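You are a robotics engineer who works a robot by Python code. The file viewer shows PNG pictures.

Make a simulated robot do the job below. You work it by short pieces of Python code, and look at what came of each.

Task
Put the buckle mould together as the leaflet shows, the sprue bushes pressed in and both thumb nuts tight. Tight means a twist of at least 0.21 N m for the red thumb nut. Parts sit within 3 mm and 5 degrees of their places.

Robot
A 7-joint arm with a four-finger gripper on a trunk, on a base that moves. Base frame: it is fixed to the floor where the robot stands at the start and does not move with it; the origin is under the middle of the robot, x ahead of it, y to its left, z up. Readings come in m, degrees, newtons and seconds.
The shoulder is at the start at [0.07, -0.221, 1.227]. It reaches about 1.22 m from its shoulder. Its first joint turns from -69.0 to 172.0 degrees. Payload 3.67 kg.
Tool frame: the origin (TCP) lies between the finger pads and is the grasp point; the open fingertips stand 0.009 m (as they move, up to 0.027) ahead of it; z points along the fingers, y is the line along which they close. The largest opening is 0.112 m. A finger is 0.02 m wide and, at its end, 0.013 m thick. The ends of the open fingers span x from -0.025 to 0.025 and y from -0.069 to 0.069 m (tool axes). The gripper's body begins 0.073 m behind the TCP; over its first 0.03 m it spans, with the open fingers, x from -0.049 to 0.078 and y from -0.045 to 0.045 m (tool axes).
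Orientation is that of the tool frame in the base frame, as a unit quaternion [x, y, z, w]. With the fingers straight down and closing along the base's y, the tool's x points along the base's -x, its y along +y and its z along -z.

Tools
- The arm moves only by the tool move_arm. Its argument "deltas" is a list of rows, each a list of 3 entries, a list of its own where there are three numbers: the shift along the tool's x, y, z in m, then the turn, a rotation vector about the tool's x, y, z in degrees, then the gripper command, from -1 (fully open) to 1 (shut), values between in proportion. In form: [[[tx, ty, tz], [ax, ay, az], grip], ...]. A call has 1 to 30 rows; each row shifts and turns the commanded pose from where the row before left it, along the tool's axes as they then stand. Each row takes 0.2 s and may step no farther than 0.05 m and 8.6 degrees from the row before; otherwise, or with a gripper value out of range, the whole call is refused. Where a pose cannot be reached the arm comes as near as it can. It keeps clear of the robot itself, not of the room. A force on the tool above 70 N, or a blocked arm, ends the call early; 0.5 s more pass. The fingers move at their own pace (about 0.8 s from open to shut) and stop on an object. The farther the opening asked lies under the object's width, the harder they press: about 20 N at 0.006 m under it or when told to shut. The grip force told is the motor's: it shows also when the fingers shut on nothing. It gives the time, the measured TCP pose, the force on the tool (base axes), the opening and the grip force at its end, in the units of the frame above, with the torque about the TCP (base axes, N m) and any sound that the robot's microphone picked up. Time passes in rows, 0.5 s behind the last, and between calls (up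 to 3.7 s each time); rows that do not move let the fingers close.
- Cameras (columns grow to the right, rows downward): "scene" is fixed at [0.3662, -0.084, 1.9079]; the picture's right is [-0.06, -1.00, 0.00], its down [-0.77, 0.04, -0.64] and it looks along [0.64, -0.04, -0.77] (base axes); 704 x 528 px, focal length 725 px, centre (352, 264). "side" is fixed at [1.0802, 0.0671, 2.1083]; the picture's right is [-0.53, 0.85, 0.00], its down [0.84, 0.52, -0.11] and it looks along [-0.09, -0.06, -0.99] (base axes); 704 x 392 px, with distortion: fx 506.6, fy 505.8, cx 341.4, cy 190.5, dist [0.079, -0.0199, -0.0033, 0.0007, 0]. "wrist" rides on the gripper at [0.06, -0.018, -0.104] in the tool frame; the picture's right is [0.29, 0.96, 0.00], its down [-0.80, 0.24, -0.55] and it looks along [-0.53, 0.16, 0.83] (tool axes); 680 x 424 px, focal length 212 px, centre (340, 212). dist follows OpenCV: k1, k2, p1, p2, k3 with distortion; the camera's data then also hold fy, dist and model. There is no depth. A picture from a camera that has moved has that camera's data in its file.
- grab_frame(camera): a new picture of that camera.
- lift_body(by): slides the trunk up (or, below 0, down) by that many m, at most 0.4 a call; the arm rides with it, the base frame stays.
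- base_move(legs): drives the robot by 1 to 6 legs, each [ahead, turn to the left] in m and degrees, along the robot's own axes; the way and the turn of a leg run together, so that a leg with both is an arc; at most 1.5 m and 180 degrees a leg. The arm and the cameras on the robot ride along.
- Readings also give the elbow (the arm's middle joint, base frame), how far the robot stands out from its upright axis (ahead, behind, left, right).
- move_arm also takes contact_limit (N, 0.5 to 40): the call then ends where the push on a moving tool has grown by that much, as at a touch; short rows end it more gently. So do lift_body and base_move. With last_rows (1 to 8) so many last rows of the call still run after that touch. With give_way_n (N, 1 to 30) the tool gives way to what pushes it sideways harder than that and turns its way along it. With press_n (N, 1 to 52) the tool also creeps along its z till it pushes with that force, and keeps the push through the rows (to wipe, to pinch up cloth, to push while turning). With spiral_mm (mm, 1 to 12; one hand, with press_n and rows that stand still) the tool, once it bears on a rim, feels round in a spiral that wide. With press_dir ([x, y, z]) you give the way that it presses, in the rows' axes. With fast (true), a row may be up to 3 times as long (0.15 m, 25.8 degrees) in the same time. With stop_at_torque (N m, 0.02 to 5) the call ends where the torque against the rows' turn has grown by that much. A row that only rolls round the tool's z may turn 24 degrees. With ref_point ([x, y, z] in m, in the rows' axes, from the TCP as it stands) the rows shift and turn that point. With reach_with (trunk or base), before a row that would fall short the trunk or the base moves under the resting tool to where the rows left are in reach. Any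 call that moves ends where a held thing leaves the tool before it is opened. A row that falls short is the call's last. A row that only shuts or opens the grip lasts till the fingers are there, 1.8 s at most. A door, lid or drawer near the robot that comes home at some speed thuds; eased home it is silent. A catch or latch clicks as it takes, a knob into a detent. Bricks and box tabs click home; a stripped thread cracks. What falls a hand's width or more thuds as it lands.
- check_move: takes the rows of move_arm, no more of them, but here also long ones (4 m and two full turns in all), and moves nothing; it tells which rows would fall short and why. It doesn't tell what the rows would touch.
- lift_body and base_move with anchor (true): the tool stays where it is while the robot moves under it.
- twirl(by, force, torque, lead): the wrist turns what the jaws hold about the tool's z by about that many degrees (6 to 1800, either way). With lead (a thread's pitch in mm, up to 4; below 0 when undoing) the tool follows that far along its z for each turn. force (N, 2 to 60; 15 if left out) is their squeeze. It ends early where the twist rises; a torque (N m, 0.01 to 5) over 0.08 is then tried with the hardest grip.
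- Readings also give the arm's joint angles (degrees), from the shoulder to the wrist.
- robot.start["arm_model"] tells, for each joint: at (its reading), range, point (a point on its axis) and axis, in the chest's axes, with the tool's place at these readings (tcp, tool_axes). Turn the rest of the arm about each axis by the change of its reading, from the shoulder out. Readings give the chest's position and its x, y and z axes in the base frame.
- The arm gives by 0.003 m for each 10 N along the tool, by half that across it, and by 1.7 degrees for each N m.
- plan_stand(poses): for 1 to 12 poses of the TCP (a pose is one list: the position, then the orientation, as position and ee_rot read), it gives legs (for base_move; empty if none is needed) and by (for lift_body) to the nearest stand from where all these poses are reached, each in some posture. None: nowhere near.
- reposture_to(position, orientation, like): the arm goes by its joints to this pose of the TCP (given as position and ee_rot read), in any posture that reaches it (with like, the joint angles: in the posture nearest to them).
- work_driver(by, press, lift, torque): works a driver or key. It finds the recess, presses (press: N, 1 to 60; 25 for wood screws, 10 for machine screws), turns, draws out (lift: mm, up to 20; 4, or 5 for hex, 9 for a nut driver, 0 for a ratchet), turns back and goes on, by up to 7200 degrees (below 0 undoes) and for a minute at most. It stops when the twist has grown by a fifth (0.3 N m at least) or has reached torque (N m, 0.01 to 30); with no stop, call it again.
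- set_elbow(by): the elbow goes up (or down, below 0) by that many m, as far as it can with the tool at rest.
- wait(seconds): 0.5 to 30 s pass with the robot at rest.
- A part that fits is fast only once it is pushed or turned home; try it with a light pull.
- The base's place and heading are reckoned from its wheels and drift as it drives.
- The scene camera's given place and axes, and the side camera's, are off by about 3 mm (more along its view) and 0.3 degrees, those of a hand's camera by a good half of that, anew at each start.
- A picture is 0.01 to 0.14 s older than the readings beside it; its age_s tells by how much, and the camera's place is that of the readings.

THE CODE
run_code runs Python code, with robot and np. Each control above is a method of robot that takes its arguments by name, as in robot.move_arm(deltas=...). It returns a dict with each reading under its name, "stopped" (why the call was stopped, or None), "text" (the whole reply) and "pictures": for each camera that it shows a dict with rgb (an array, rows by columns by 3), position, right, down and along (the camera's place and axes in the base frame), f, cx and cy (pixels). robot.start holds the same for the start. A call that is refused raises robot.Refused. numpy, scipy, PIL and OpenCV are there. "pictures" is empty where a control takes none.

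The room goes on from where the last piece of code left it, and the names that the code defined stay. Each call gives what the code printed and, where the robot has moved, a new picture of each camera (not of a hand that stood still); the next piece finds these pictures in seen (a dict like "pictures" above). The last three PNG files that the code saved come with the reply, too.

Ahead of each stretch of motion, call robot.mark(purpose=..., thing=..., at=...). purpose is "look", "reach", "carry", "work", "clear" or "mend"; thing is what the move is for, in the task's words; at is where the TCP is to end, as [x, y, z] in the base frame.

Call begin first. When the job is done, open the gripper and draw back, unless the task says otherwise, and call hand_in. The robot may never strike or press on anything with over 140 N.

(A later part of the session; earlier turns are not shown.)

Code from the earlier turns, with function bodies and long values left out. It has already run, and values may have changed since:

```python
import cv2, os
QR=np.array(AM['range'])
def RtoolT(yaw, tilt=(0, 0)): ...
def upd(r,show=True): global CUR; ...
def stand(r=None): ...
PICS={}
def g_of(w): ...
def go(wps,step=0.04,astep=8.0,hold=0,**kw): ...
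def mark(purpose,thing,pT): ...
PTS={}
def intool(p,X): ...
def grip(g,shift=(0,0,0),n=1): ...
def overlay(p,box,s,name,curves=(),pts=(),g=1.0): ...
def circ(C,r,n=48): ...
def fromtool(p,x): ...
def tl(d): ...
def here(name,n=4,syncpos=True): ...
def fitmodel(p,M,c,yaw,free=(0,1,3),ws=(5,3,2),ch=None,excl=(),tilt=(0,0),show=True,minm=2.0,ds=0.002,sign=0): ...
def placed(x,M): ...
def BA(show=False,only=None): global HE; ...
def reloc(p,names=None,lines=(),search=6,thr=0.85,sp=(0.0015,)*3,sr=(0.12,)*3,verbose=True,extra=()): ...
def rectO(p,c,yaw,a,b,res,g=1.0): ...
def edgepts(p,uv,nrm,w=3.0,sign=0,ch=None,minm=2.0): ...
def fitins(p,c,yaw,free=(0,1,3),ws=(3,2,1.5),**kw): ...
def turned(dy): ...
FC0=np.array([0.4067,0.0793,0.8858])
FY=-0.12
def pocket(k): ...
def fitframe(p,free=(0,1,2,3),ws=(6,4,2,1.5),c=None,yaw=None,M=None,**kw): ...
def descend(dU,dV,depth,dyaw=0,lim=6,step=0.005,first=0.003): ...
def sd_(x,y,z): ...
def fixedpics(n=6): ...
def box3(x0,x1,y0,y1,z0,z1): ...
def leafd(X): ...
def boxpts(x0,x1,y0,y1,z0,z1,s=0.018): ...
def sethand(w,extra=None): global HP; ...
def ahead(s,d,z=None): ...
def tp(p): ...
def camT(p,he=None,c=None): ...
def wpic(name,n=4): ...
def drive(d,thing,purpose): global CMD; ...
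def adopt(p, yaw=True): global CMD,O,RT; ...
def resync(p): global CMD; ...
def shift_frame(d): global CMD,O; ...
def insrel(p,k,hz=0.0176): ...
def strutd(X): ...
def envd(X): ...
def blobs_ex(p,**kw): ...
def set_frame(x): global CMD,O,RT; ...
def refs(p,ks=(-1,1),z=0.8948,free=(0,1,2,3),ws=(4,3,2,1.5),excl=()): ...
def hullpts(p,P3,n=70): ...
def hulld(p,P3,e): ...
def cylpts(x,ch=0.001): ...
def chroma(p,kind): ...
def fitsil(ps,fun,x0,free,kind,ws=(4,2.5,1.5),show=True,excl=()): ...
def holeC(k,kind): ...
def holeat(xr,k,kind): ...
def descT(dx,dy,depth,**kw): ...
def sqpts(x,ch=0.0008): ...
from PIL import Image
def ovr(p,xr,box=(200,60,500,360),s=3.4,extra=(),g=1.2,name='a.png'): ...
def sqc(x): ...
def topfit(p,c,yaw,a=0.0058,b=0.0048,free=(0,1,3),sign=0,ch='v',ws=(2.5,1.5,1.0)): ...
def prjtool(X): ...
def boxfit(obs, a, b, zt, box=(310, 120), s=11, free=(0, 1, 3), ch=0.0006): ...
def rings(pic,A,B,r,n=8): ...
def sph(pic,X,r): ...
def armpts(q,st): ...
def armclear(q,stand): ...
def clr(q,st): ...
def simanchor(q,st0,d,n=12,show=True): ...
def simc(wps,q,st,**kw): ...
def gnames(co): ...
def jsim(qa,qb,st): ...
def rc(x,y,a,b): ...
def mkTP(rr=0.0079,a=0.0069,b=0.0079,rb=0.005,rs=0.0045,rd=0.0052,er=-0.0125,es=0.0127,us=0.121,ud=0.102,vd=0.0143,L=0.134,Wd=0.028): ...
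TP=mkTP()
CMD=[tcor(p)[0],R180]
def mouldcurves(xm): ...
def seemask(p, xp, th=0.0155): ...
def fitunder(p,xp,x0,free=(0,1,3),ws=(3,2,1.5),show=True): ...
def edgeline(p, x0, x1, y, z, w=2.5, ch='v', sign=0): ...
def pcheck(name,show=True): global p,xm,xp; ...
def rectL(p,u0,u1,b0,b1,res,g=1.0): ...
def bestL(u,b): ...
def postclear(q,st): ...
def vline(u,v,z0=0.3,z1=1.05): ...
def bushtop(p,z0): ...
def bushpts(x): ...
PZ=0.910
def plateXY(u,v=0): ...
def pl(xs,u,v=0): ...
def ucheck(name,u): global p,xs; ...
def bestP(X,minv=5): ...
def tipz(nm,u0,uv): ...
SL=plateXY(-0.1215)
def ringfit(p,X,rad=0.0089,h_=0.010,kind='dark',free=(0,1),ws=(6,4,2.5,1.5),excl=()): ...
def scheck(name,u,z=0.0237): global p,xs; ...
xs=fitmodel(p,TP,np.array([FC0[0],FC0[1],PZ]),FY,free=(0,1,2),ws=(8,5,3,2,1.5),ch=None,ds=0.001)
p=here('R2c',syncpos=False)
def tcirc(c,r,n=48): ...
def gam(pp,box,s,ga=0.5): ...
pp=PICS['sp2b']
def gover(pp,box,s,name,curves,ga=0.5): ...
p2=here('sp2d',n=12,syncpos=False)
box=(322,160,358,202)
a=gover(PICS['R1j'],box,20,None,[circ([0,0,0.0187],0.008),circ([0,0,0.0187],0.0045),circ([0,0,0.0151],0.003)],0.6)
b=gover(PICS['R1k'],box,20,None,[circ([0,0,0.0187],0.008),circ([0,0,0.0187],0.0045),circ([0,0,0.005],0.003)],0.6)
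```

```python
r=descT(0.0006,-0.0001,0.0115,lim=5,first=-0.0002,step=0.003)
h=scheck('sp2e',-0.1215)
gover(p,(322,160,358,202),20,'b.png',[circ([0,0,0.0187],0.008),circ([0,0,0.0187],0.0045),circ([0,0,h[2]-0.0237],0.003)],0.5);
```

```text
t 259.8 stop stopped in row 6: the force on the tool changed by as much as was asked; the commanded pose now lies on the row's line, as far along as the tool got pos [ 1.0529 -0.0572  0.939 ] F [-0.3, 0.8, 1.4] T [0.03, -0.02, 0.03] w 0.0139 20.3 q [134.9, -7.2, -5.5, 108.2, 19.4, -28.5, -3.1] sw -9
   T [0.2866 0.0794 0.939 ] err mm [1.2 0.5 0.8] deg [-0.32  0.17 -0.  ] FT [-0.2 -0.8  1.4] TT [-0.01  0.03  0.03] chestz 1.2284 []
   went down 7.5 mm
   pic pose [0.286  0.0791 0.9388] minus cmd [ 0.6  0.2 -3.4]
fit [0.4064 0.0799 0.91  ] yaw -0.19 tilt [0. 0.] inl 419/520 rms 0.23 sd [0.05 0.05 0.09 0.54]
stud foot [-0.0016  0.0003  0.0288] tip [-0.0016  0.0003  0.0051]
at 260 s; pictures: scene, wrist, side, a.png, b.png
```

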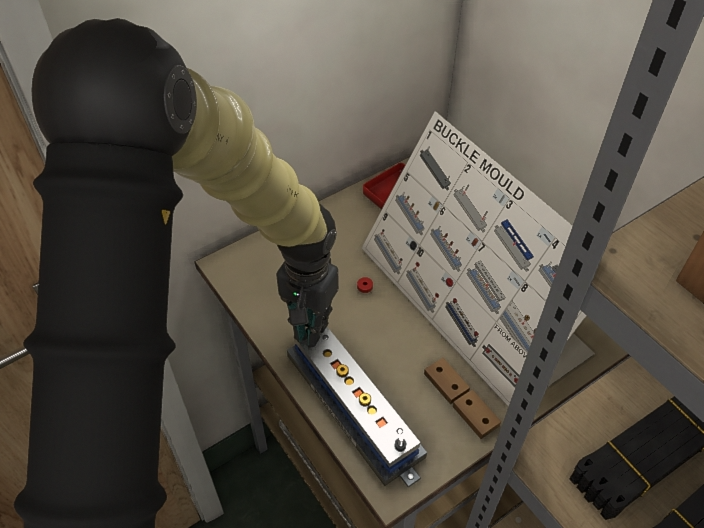

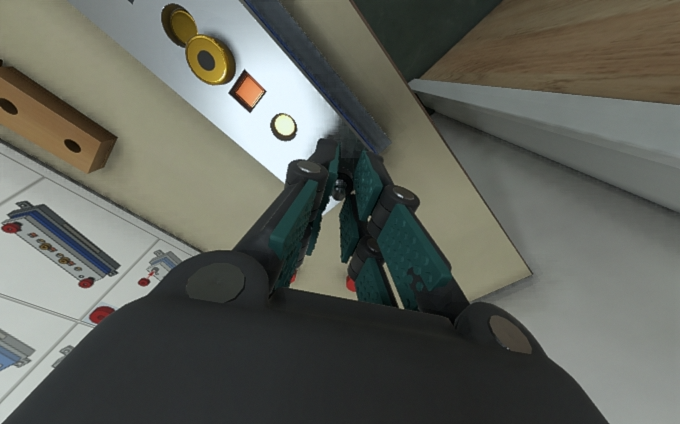

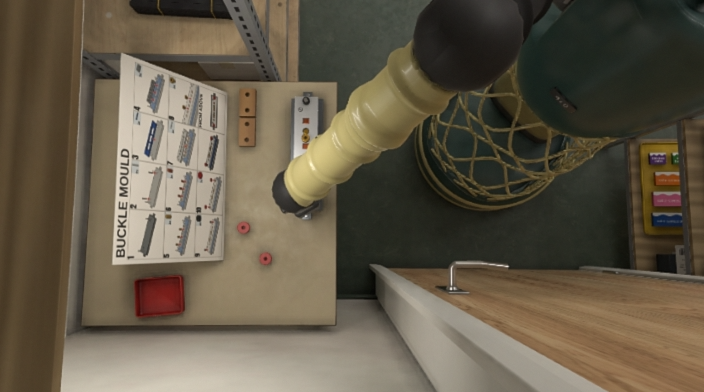

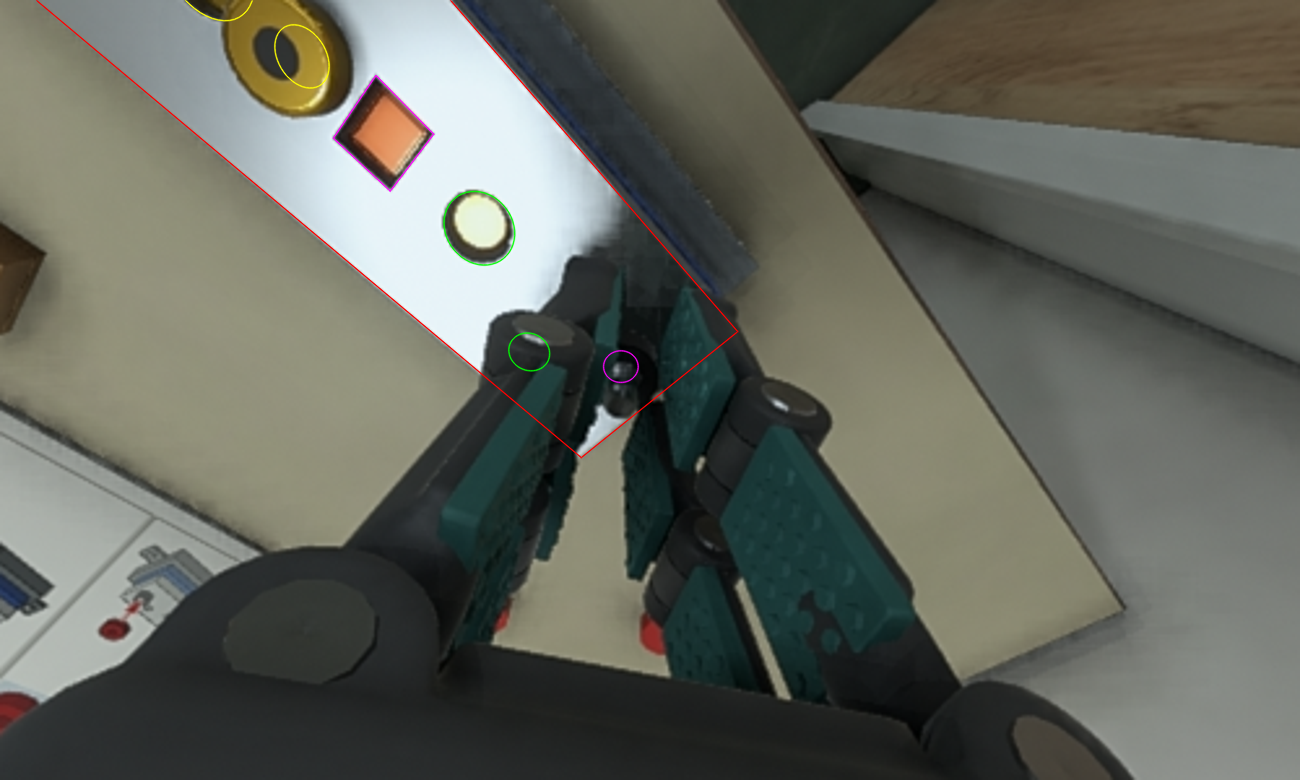

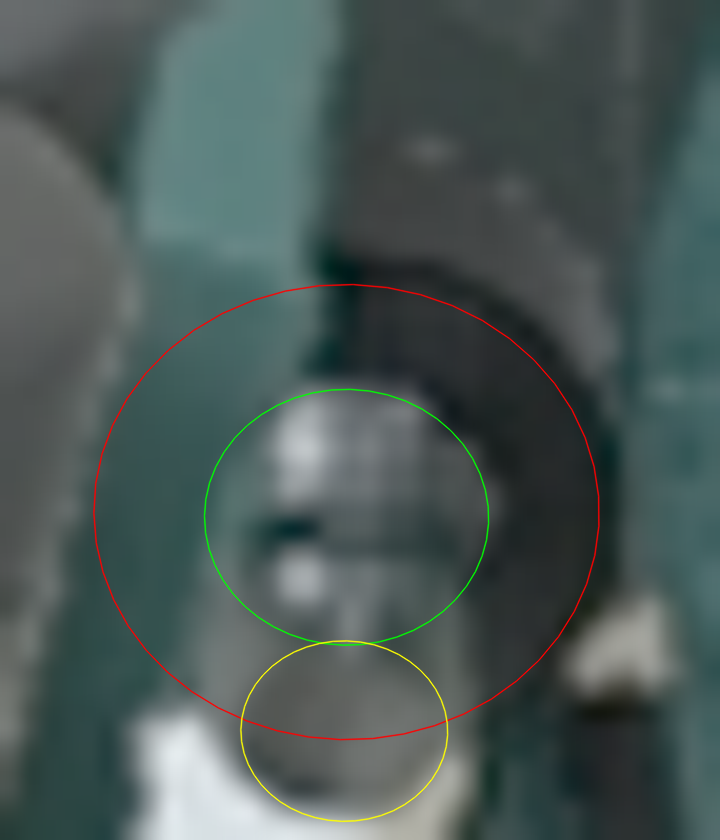

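```python
print(QR.round(0)); print(CUR['text'])
st=stand(); qn=np.array(CUR['joint angles']); sethand(0.05)
N1=np.array(PTS['nut1']); N2=np.array(PTS['nut2'])
for yw in [300,330,360,390]:
    print('yaw',yw)
    hv=np.array([N1[0],N1[1],0.92])
    wps=[(CMD[0]+[0,0,0.032],None),((CMD[0]+hv)/2+[0,0,0.04],RtoolT((300+yw)/2)),(hv+[0,0,0.02],RtoolT(yw)),(hv,),(hv-[0,0,0.038],)]
    qa=simc(wps,qn,st)
    qb=simc([(hv+[0,0,0.02],),(hv+[0.05,-0.035,0.06],),(SL+[0,0,0.06],)],qa,st)
    qc=simc([(SL+[0,0,0.05],RtoolT(yw-90))],qb,st)
```

```text
[[ -66.  170.]
 [ -23.  147.]
 [-147.  147.]
 [   2.  144.]
 [-164.  164.]
 [-115.  115.]
 [-172.  172.]]
time_s: 259.8
position: [1.0529, -0.0572, 0.939]
ee_rot: [0.236, 0.972, 0.003, -0.001]
force: [-0.3, 0.8, 1.4]
ft_torque: [0.03, -0.02, 0.03]
gripper_width: 0.0139
finger_force: 20.3
joint angles: [134.9, -7.2, -5.5, 108.2, 19.4, -28.5, -3.1]
elbow: [0.8236, 0.0611, 1.5663]
joints allow a turn about the tool's z of: [50.0, -240.0]
trunk travel left (down, up): [-0.676, 0.164]
robot x, y, heading: [0.4204, 0.333, -14.6]
stands out: [0.777, 0.28, 0.3, 0.3]
chest position: [0.4174, 0.3308, 1.2284]
chest axes: [[0.9688, -0.2478, -0.0001], [0.2478, 0.9688, 0.0002], [0.0, -0.0002, 1.0]]
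stopped in row 6: the force on the tool changed by as much as was asked; the commanded pose now lies on the row's line, as far along as the tool got
yaw 300
path n=8 {'rw': 413, 'rack': 283, 'leaf': 137, 'shelf': 260} hand 54 leaf lim 13 sw -12 [119. -10.  -9.  79.  19. -41.   3.]
path n=7 {'rw': 413, 'rack': 283, 'leaf': 147, 'shelf': 255} hand 59 leaf lim 13 sw -10 [138.  -8.  -6. 109.  19. -31.  -3.]
path n=13 {'rw': 511, 'rack': 285, 'leaf': 261, 'shelf': 276} hand 168 leaf lim -1 sw -30 [133. -24. -20. 108.  51. -40.  62.]
yaw 330
path n=8 {'rw': 413, 'rack': 271, 'leaf': 137, 'shelf': 244} hand 49 leaf lim 15 sw -5 [119.  -5.  -3.  79.   7. -40. -19.]
path n=7 {'rw': 413, 'rack': 263, 'leaf': 147, 'shelf': 238} hand 54 leaf lim 18 sw -4 [138.  -3.  -2. 109.   7. -30. -23.]
path n=13 {'rw': 511, 'rack': 266, 'leaf': 261, 'shelf': 259} hand 172 leaf lim 4 sw -24 [135. -19. -15. 108.  43. -36.  39.]
yaw 360
path n=11 {'rw': 413, 'rack': 232, 'leaf': 137, 'shelf': 224} hand 56 leaf lim 15 sw 3 [119.  -1.   3.  79.  -4. -40. -42.]
path n=7 {'rw': 413, 'rack': 227, 'leaf': 147, 'shelf': 220} hand 61 leaf lim 22 sw 3 [138.   2.   2. 109.  -5. -30. -42.]
path n=13 {'rw': 511, 'rack': 232, 'leaf': 261, 'shelf': 242} hand 171 leaf lim 10 sw -17 [136. -13. -11. 108.  32. -33.  16.]
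yaw 390
path n=15 {'rw': 413, 'rack': 192, 'leaf': 137, 'shelf': 205} hand 49 leaf lim 15 sw 10 [118.   4.   9.  79. -16. -41. -64.]
path n=7 {'rw': 413, 'rack': 186, 'leaf': 147, 'shelf': 202} hand 54 leaf lim 27 sw 9 [138.   7.   6. 109. -17. -31. -62.]
path n=13 {'rw': 511, 'rack': 194, 'leaf': 261, 'shelf': 224} hand 169 leaf lim 15 sw -10 [137.  -8.  -6. 108.  21. -30.  -4.]
at 260 s; pictures: none, as the robot has not moved
```

```python
mark('clear','spacer 2',CMD[0]+[0,0,0.032])
r=grip(g_of(0.030),(0,0,-0.001),n=0)
r=go([(CMD[0]+[0,0,0.031],None,g_of(0.046))])
h=scheck('sp2f',-0.1215)
B=pl(xs,-0.1215)
overlay(p,(310,135,370,195),15,'b.png',[circ(B+[0,0,0.01],0.008),circ(B+[0,0,0.0237],0.003),circ(B,0.008)],g=1.6)
```

```text
t 260.4 stop None pos [ 1.0526 -0.0565  0.9393] F [-0.2, 0.8, -0.1] T [-0.01, 0.06, -0.02] w 0.0303 0.0 q [135.0, -7.2, -5.5, 108.2, 19.4, -28.6, -3.1] sw -9
   T [0.2865 0.0786 0.9393] err mm [ 1.1 -0.3 -3.9] deg [-0.32  0.17 -0.  ] FT [-0.3 -0.8 -0.1] TT [-0.02 -0.06 -0.02] chestz 1.2285 []
t 261.6 stop None pos [ 1.0532 -0.057   0.9716] F [-0.6, -0.6, -1.0] T [0.01, 0.0, 0.01] w 0.0464 0.0 q [138.0, -7.6, -5.8, 108.7, 18.9, -31.2, -2.7] sw -10
   T [0.2863 0.0793 0.9716] err mm [ 0.8  0.4 -2.6] deg [-0.32  0.17 -0.  ] FT [ 0.8  0.2 -1. ] TT [-0.01  0.01  0.01] chestz 1.229 []
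   pic pose [0.2855 0.0778 0.9721] minus cmd [ 0.  -1.1 -2.1]
fit [0.406  0.0789 0.9109] yaw -0.15 tilt [0. 0.] inl 496/608 rms 0.24 sd [0.04 0.04 0.09 0.56]
stud foot [-0.002   0.0001  0.0612] tip [-0.0019  0.0001  0.0375]
at 262 s; pictures: scene, wrist, side, a.png, b.png
```

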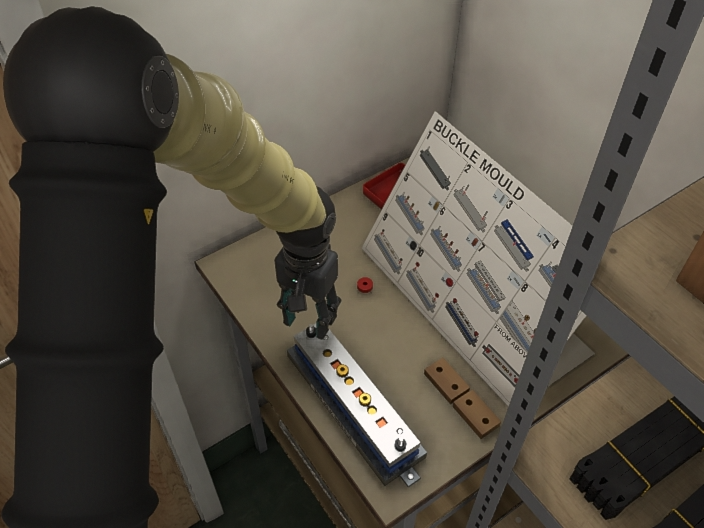

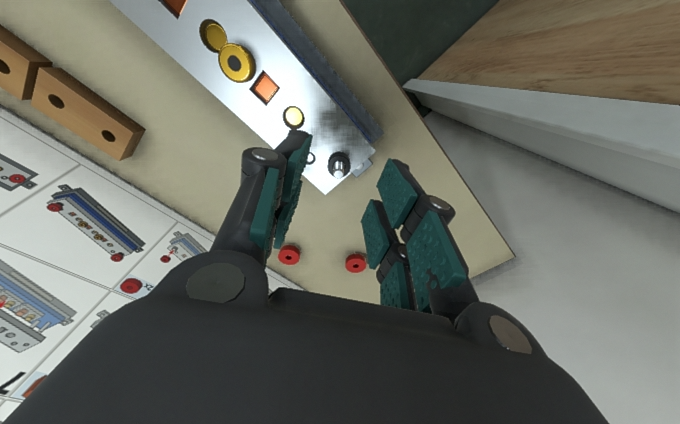

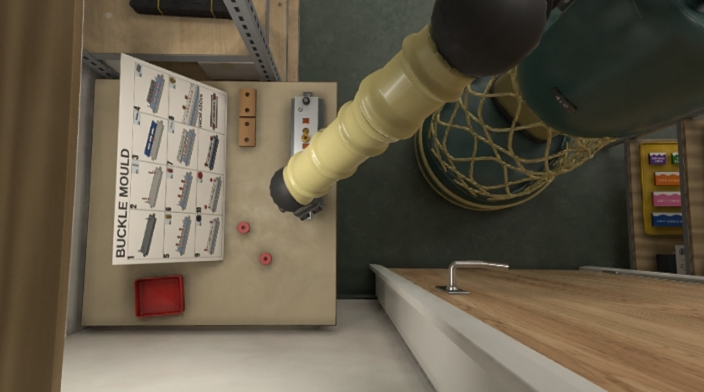

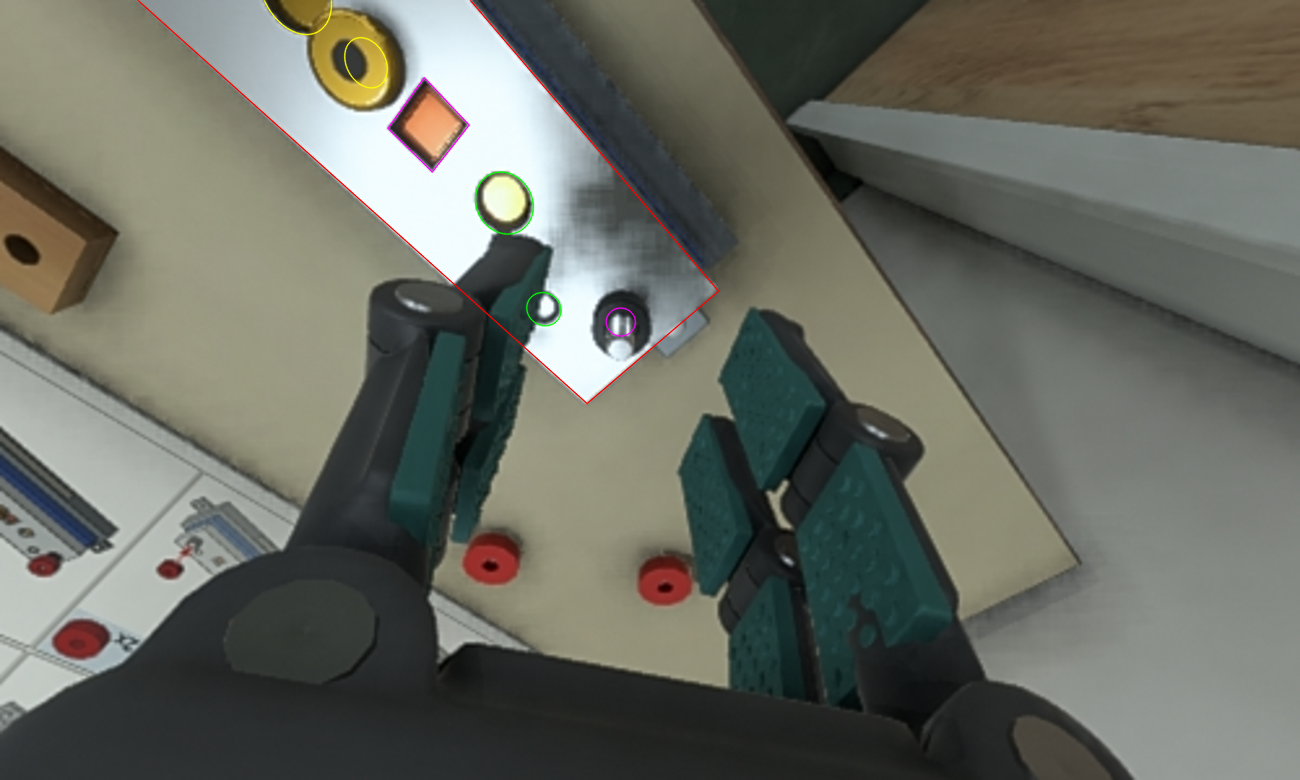

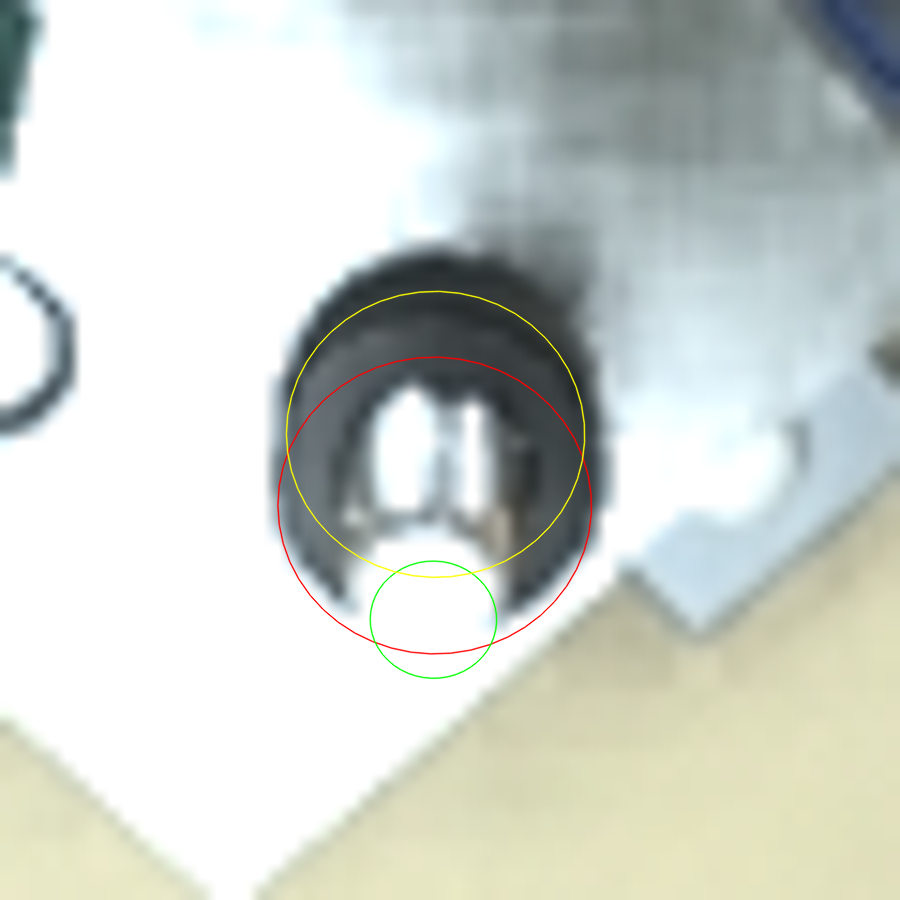

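```python
xx=fitsil([p],lambda x:cylpts(x,0.0003),[B[0]+0.001,B[1]-0.001,B[2]+0.010,B[2],0.0088],(0,1),'dark',ws=(4,2.5,1.5)); print('spacer vs plate model',(np.array(xx[:2])-B[:2])*1e3)
hv=np.array([N1[0],N1[1],0.918]); YN=375
mark('reach','red thumb nut 1',[N1[0],N1[1],0.881])
r=go([((CMD[0]+hv)/2+[0,0,0.024],RtoolT(340)),(hv+[0.01,-0.008,0.022],RtoolT(368)),(hv,RtoolT(YN))],astep=8.4,hold=1)
p=here('N1h',syncpos=False)
a=ringfit(p,N1,rad=0.015,h_=0.010,kind='cu')
```

```text
sil [0.2852 0.0781 0.9209 0.9109 0.0088] n 68 inl 57 sd [0.09 0.09]
spacer vs plate model [ 0.7449 -1.0879]
t 264.0 stop None pos [ 1.2215 -0.0659  0.9151] F [0.1, 0.2, -0.4] T [-0.01, -0.01, 0.02] w 0.0464 0.1 q [121.4, 2.5, 7.2, 80.0, -11.1, -42.1, -52.4] sw 7
   T [0.1494 0.1778 0.9151] err mm [ 0.5  0.3 -2.9] deg [0.   0.   0.19] FT [-0.2 -0.1 -0.4] TT [0.01 0.   0.02] chestz 1.2282 []
   pic pose [0.1499 0.1778 0.9156] minus cmd [ 0.9  0.3 -2.4]
sil [0.1471 0.1752 0.8673 0.8573 0.015 ] n 70 inl 45 sd [0.13 0.13]
in tool [-0.0033  0.0019  0.0484]
at 264 s; pictures: scene, wrist, side, a.png
```

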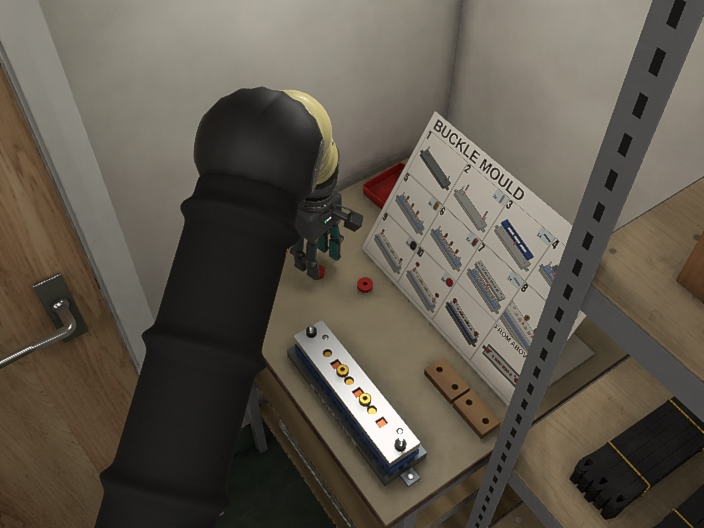

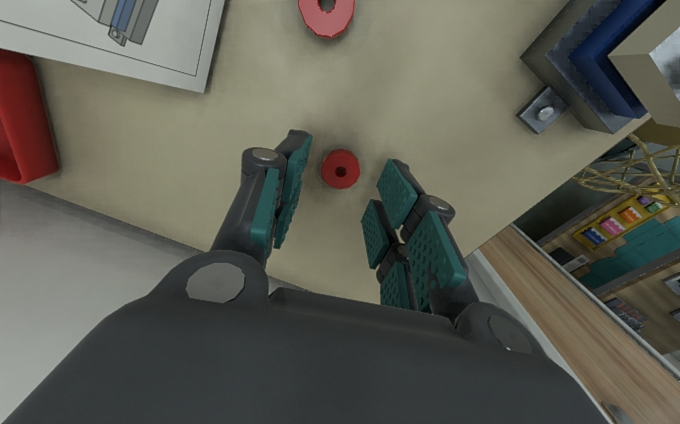

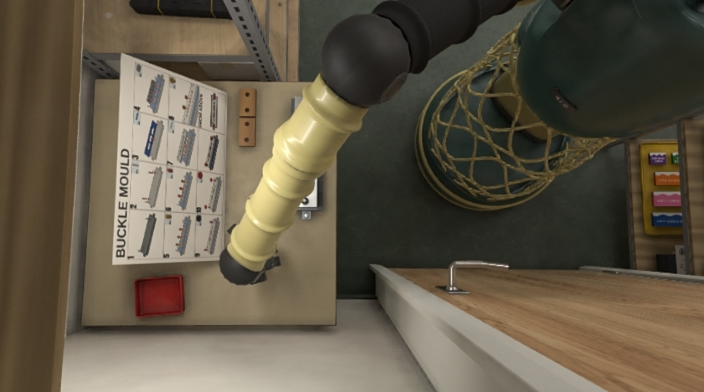

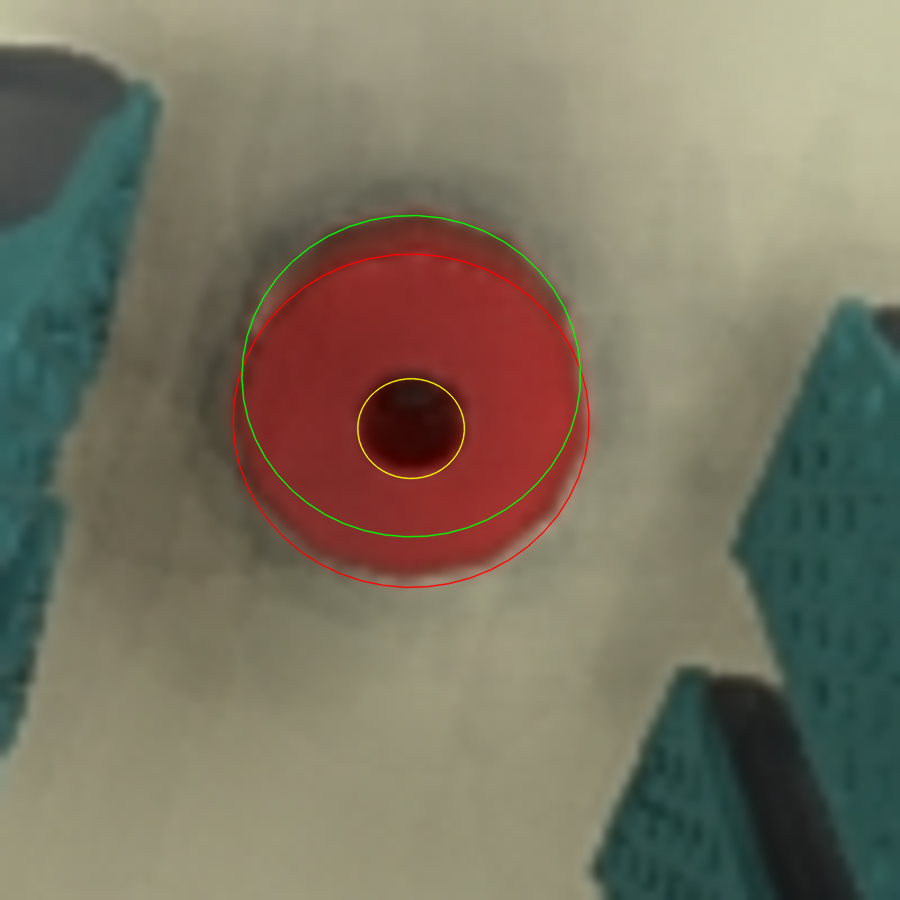

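```python
r=go([(tl([-0.0024,0.0017,0.018]),),(tl([-0.0024,0.0017,0.0345]),)],step=0.02,hold=1)
p=here('N1g',syncpos=False)
a=ringfit(p,fromtool(p,[0,0,0.0138]),rad=0.0146,h_=0.010,kind='cu',free=(0,1))
print(fromtool(p,a), intool(p,N1))
```

```text
t 265.0 stop None pos [ 1.2215 -0.0633  0.8798] F [0.8, 0.1, -0.4] T [-0.01, 0.02, 0.02] w 0.0464 0.0 q [118.7, 2.1, 7.1, 79.3, -11.2, -40.0, -52.0] sw 7
   T [0.148  0.1756 0.8798] err mm [ 1.   0.4 -3.7] deg [0.02 0.11 0.19] FT [-0.7  0.3 -0.4] TT [-0.   -0.02  0.02] chestz 1.2282 []
   pic pose [0.1485 0.1759 0.8799] minus cmd [ 1.4  0.7 -3.6]
sil [0.1482 0.1762 0.8661 0.8561 0.0146] n 70 inl 66 sd [0.07 0.08]
in tool [-0.0002 -0.0003  0.0138]
[0.1482 0.1762 0.8661] [ 0.0009 -0.0014  0.0126]
at 265 s; pictures: scene, wrist, side, a.png
```

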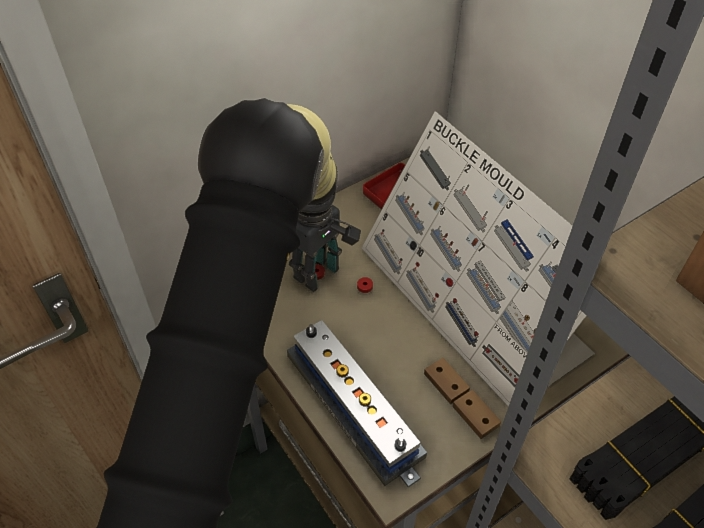

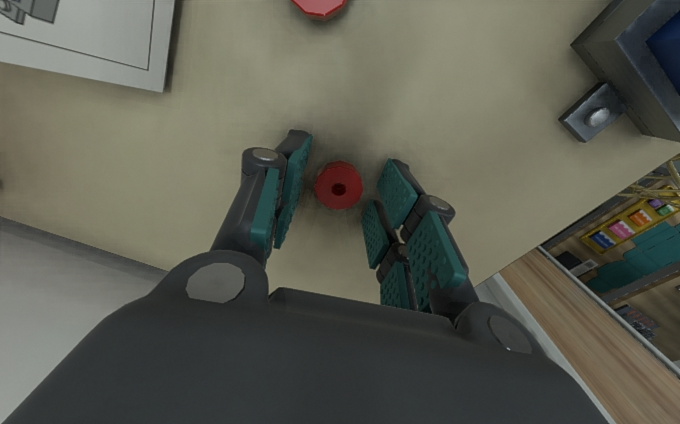

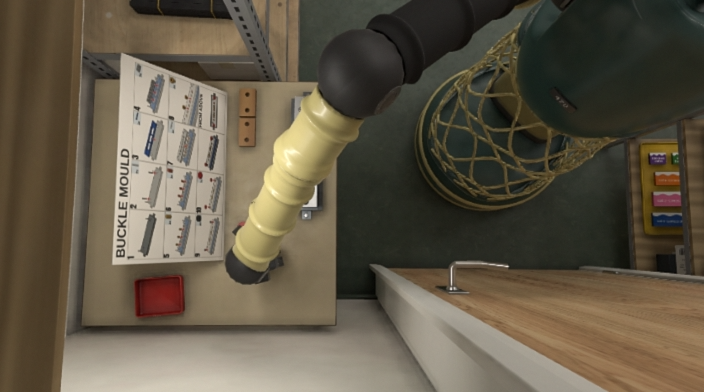

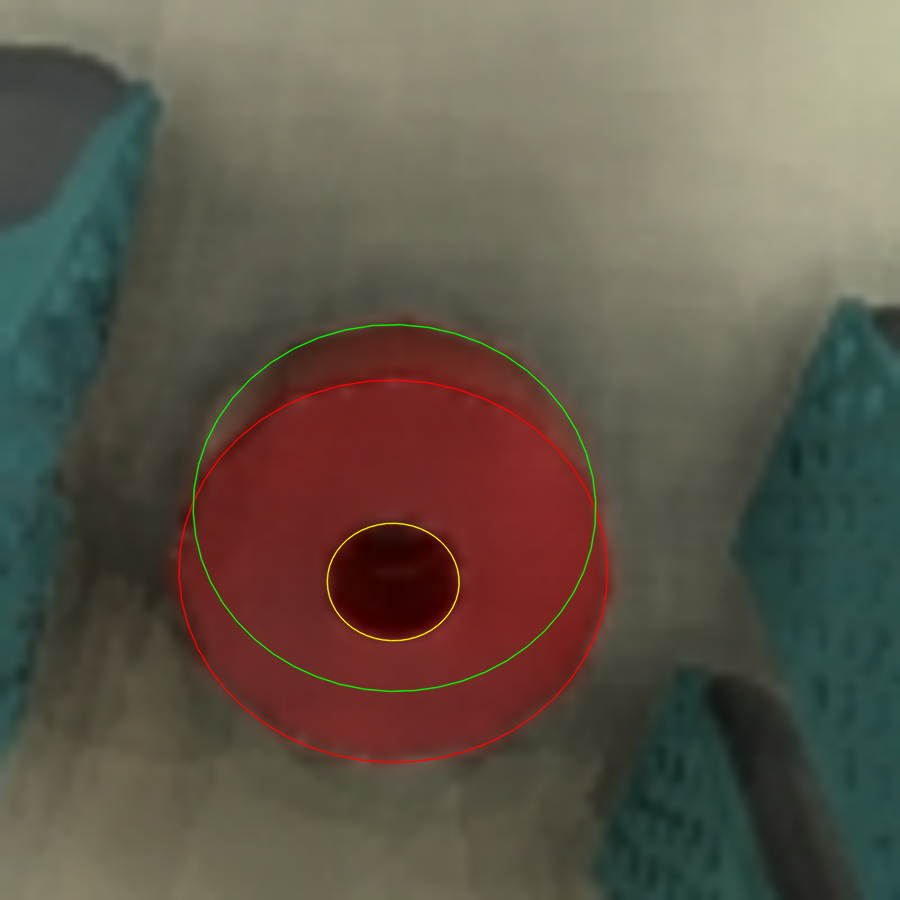

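```python
r=grip(1.0,(0,0,0),n=1)
p=here('N1c',syncpos=False)
a=ringfit(p,fromtool(p,[0,0,0.0135]),rad=0.0146,h_=0.010,kind='cu',free=(0,1))
gover(p,(305,150,375,220),13,'b.png',[circ([0,0,0.0135],0.0146),circ([0,0,0.0135],0.0042),circ([0,0,0.0235],0.0146)],0.6);
```

```text
t 265.7 stop None pos [ 1.2217 -0.063   0.8801] F [0.6, 0.1, -0.3] T [0.03, 0.0, 0.0] w 0.028 20.0 q [118.7, 2.1, 7.2, 79.3, -11.2, -40.1, -52.0] sw 7
   T [0.1477 0.1754 0.8801] err mm [ 0.7  0.2 -3.4] deg [0.02 0.11 0.19] FT [-0.6  0.2 -0.3] TT [-0.03  0.02  0.  ] chestz 1.2282 ['mean force: [0.21, 0.0, -0.01]']
   pic pose [0.1481 0.1758 0.8801] minus cmd [ 1.1  0.6 -3.4]
sil [0.1485 0.1747 0.8666 0.8566 0.0146] n 70 inl 57 sd [0.08 0.08]
in tool [0.0001 0.0011 0.0135]
at 266 s; pictures: scene, wrist, side, a.png, b.png
```

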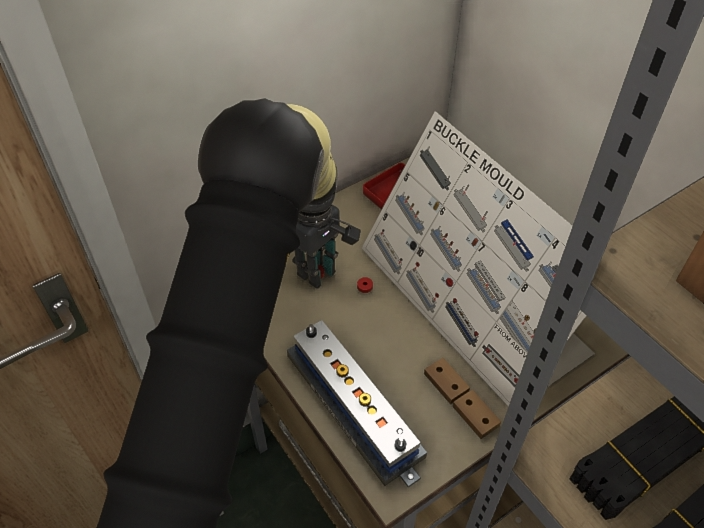

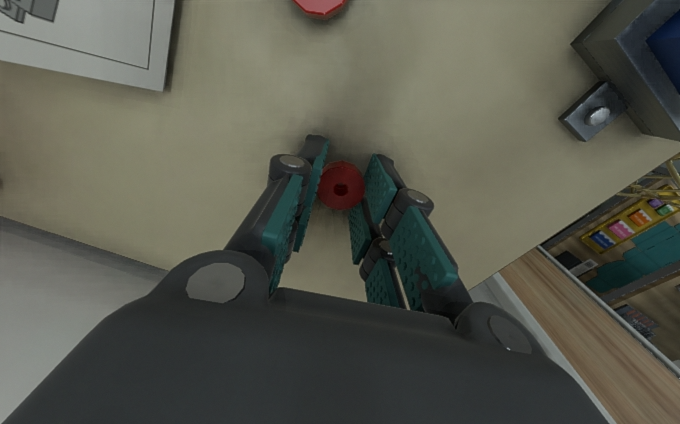

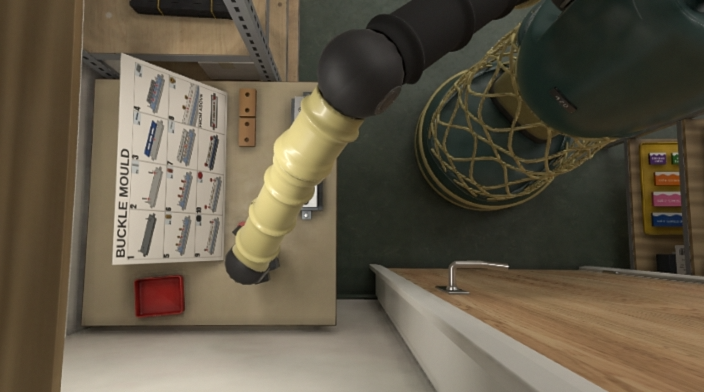

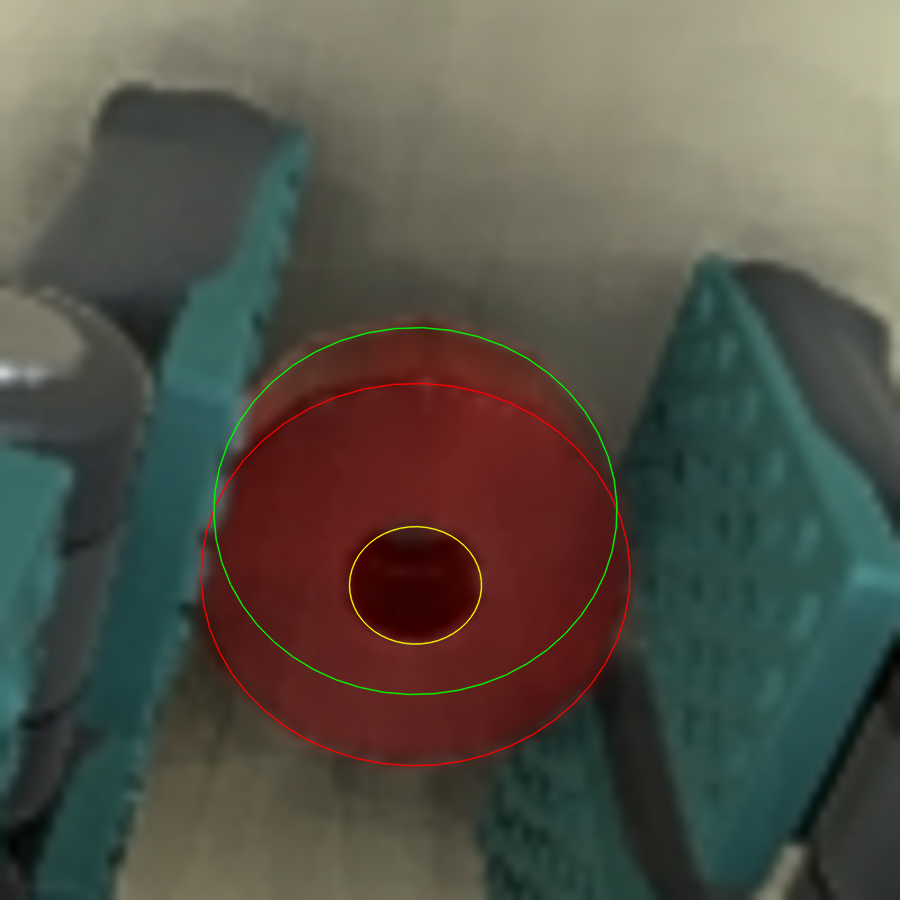

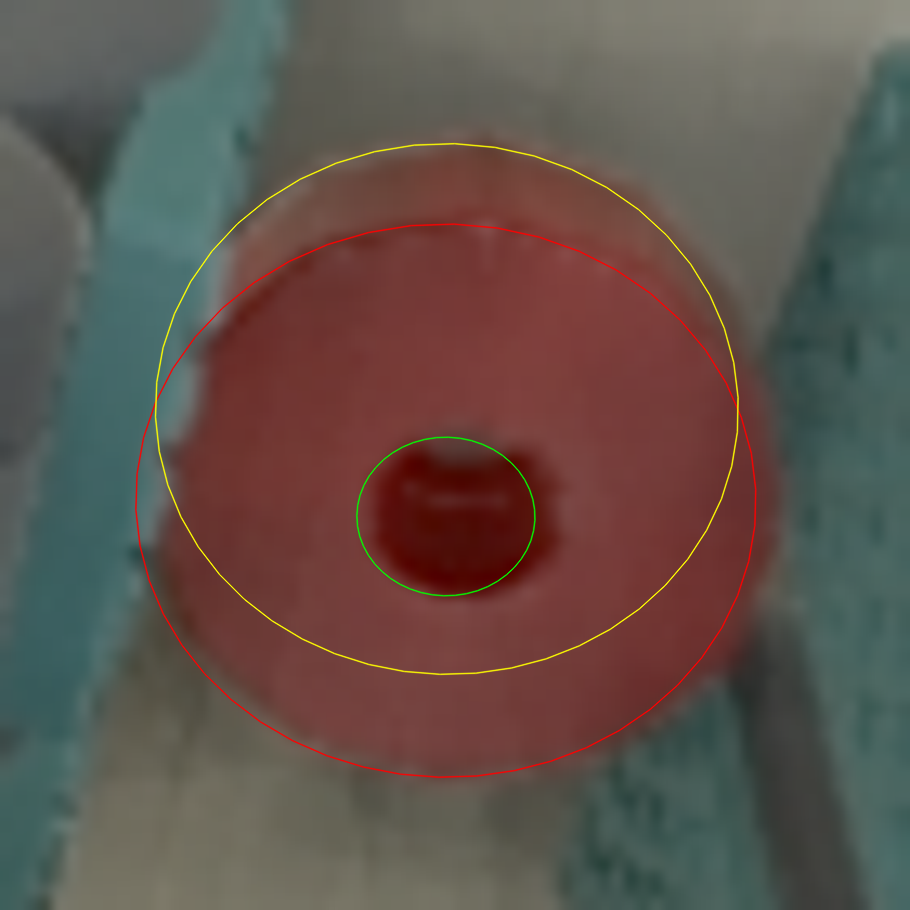

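```python
dL=np.array([0.0008,-0.0012,0]); NA=np.array([0.0003,0.0009]); NB=0.0287
def ncheck(name,u,dd):
    global p,xs
    p=here(name,syncpos=False)
    xs=fitmodel(p,TP,np.array([FC0[0],FC0[1],PZ]),FY,free=(0,1,2,3),ws=(6,4,3,2,1.5),ch=None,ds=0.001)
    B=pl(xs,u)+dd; h=intool(p,B); print('stud foot',h.round(4),'tip',intool(p,B+[0,0,0.0237]).round(4))
    overlay(p,(295,120,395,220),9,'b.png',[circ(B,0.0087),circ(B+[0,0,0.01],0.0087),circ(B+[0,0,0.0237],0.003)],g=1.4); overlay(p,(90,0,590,300),2.6,'a.png',placed(xs,TP),g=1.0); return h
t1=SL+dL+[0,0,0.0237+NB+0.0105]
mark('carry','red thumb nut 1',t1)
c0=CMD[0].copy()
r=go([(c0+[0.003,-0.002,0.04],None),(c0+[0.05,-0.035,0.09],None),(t1+[-0.02,0.014,0.004],None),(t1,None)],hold=1)
h=ncheck('N1p',-0.1215,dL)
```

```text
t 267.6 stop None pos [ 1.0531 -0.0581  0.9698] F [-0.6, -0.3, -0.3] T [0.02, -0.01, -0.04] w 0.028 20.3 q [138.2, 4.6, 3.9, 108.9, -11.9, -29.9, -52.0] sw 6
   T [0.2869 0.0802 0.9698] err mm [ 0.9  1.9 -3.1] deg [0.02 0.11 0.19] FT [ 0.7 -0.1 -0.3] TT [-0.01  0.02 -0.04] chestz 1.2277 []
   pic pose [0.2873 0.0794 0.97  ] minus cmd [ 1.3  1.  -2.9]
fit [0.4066 0.0797 0.9102] yaw -0.13 tilt [0. 0.] inl 411/522 rms 0.23 sd [0.04 0.05 0.11 0.66]
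stud foot [-0.0015  0.0002  0.0598] tip [-0.0015  0.0002  0.0361]
at 268 s; pictures: scene, wrist, side, b.png, a.png
```

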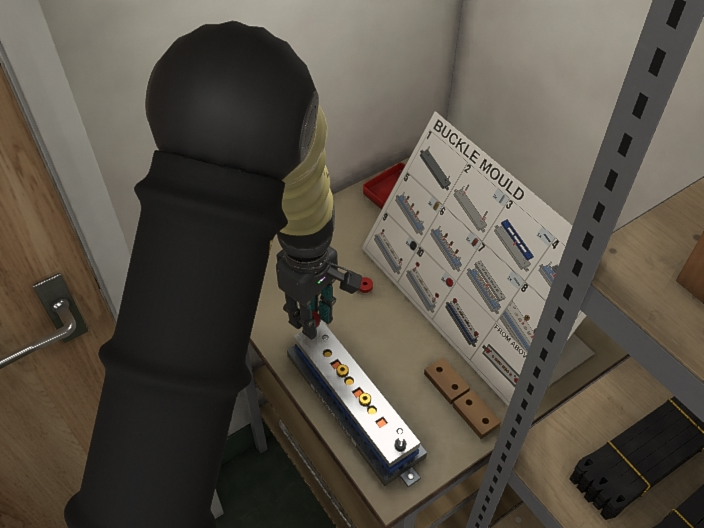

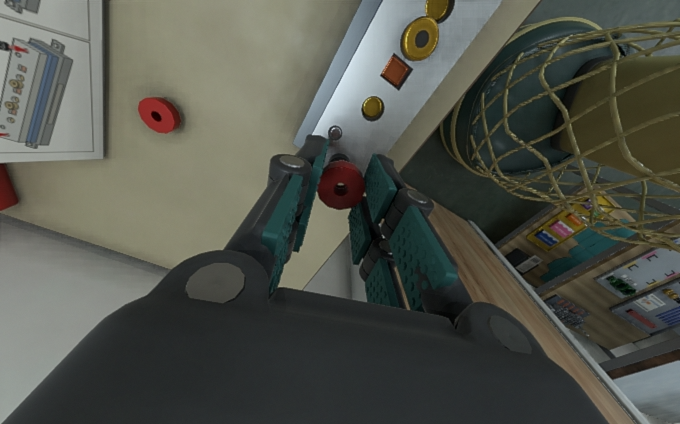

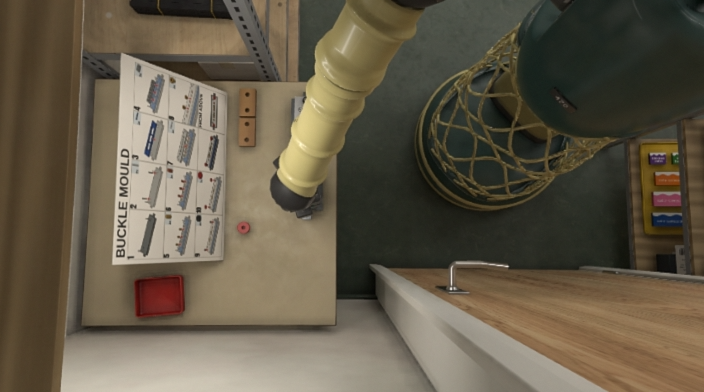

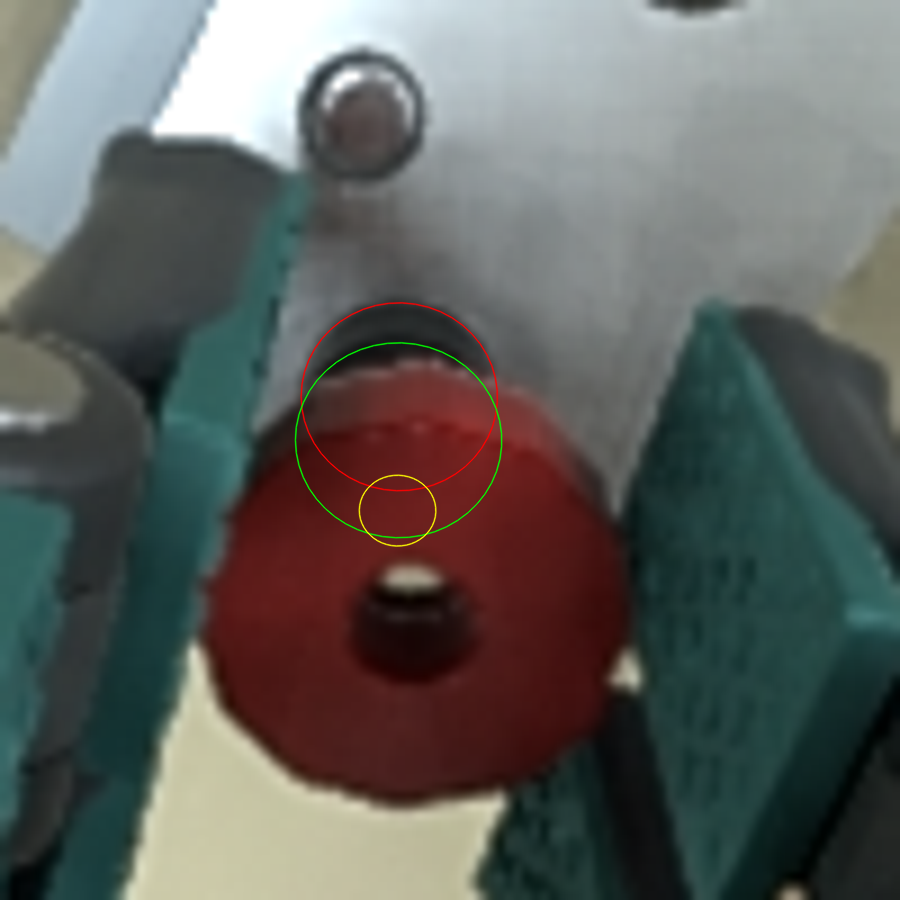

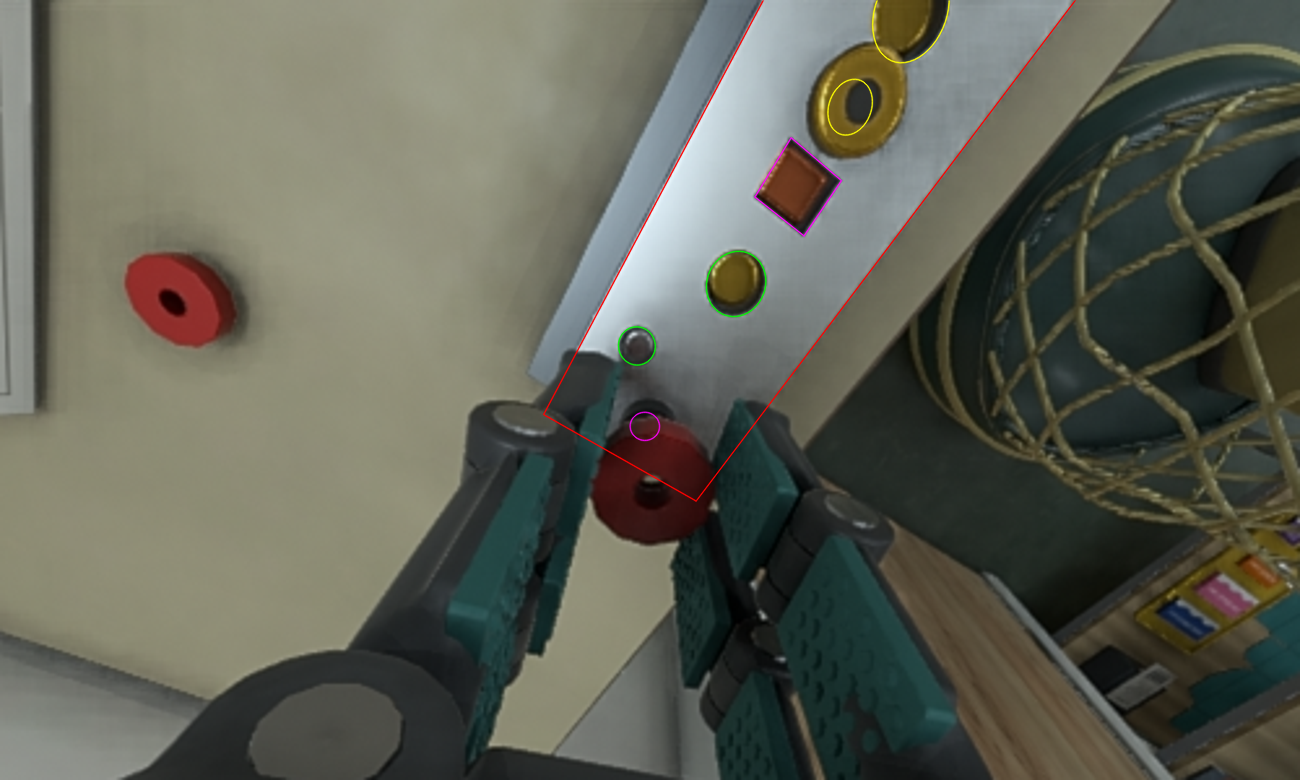

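```python
NA=np.array([0.0004,0.0008])
mark('carry','red thumb nut 1',SL+dL+[0,0,0.0237+NB-0.003])
r=descT(0.9*(h[0]-NA[0]),0.9*(h[1]-NA[1]),h[2]-0.0237-NB+0.006,lim=4,first=0.002,step=0.003)
h=ncheck('N1i',-0.1215,dL)
```

```text
t 269.1 stop None pos [ 1.0544 -0.057   0.9567] F [-0.2, -0.2, 0.0] T [-0.01, -0.01, 0.01] w 0.028 20.6 q [136.9, 4.4, 3.9, 108.5, -12.0, -29.0, -51.8] sw 6
   T [0.2852 0.08   0.9567] err mm [ 1.   1.6 -2.8] deg [0.02 0.11 0.19] FT [0.3 0.1 0. ] TT [0.01 0.   0.01] chestz 1.2277 []
   went down 13.1 mm
   pic pose [0.2854 0.0788 0.9555] minus cmd [ 1.2  0.5 -4. ]
fit [0.4069 0.079  0.9083] yaw -0.18 tilt [0. 0.] inl 388/482 rms 0.22 sd [0.04 0.05 0.1  0.64]
stud foot [0.0007 0.0008 0.0473] tip [0.0007 0.0008 0.0236]
at 269 s; pictures: scene, wrist, side, b.png, a.png
```

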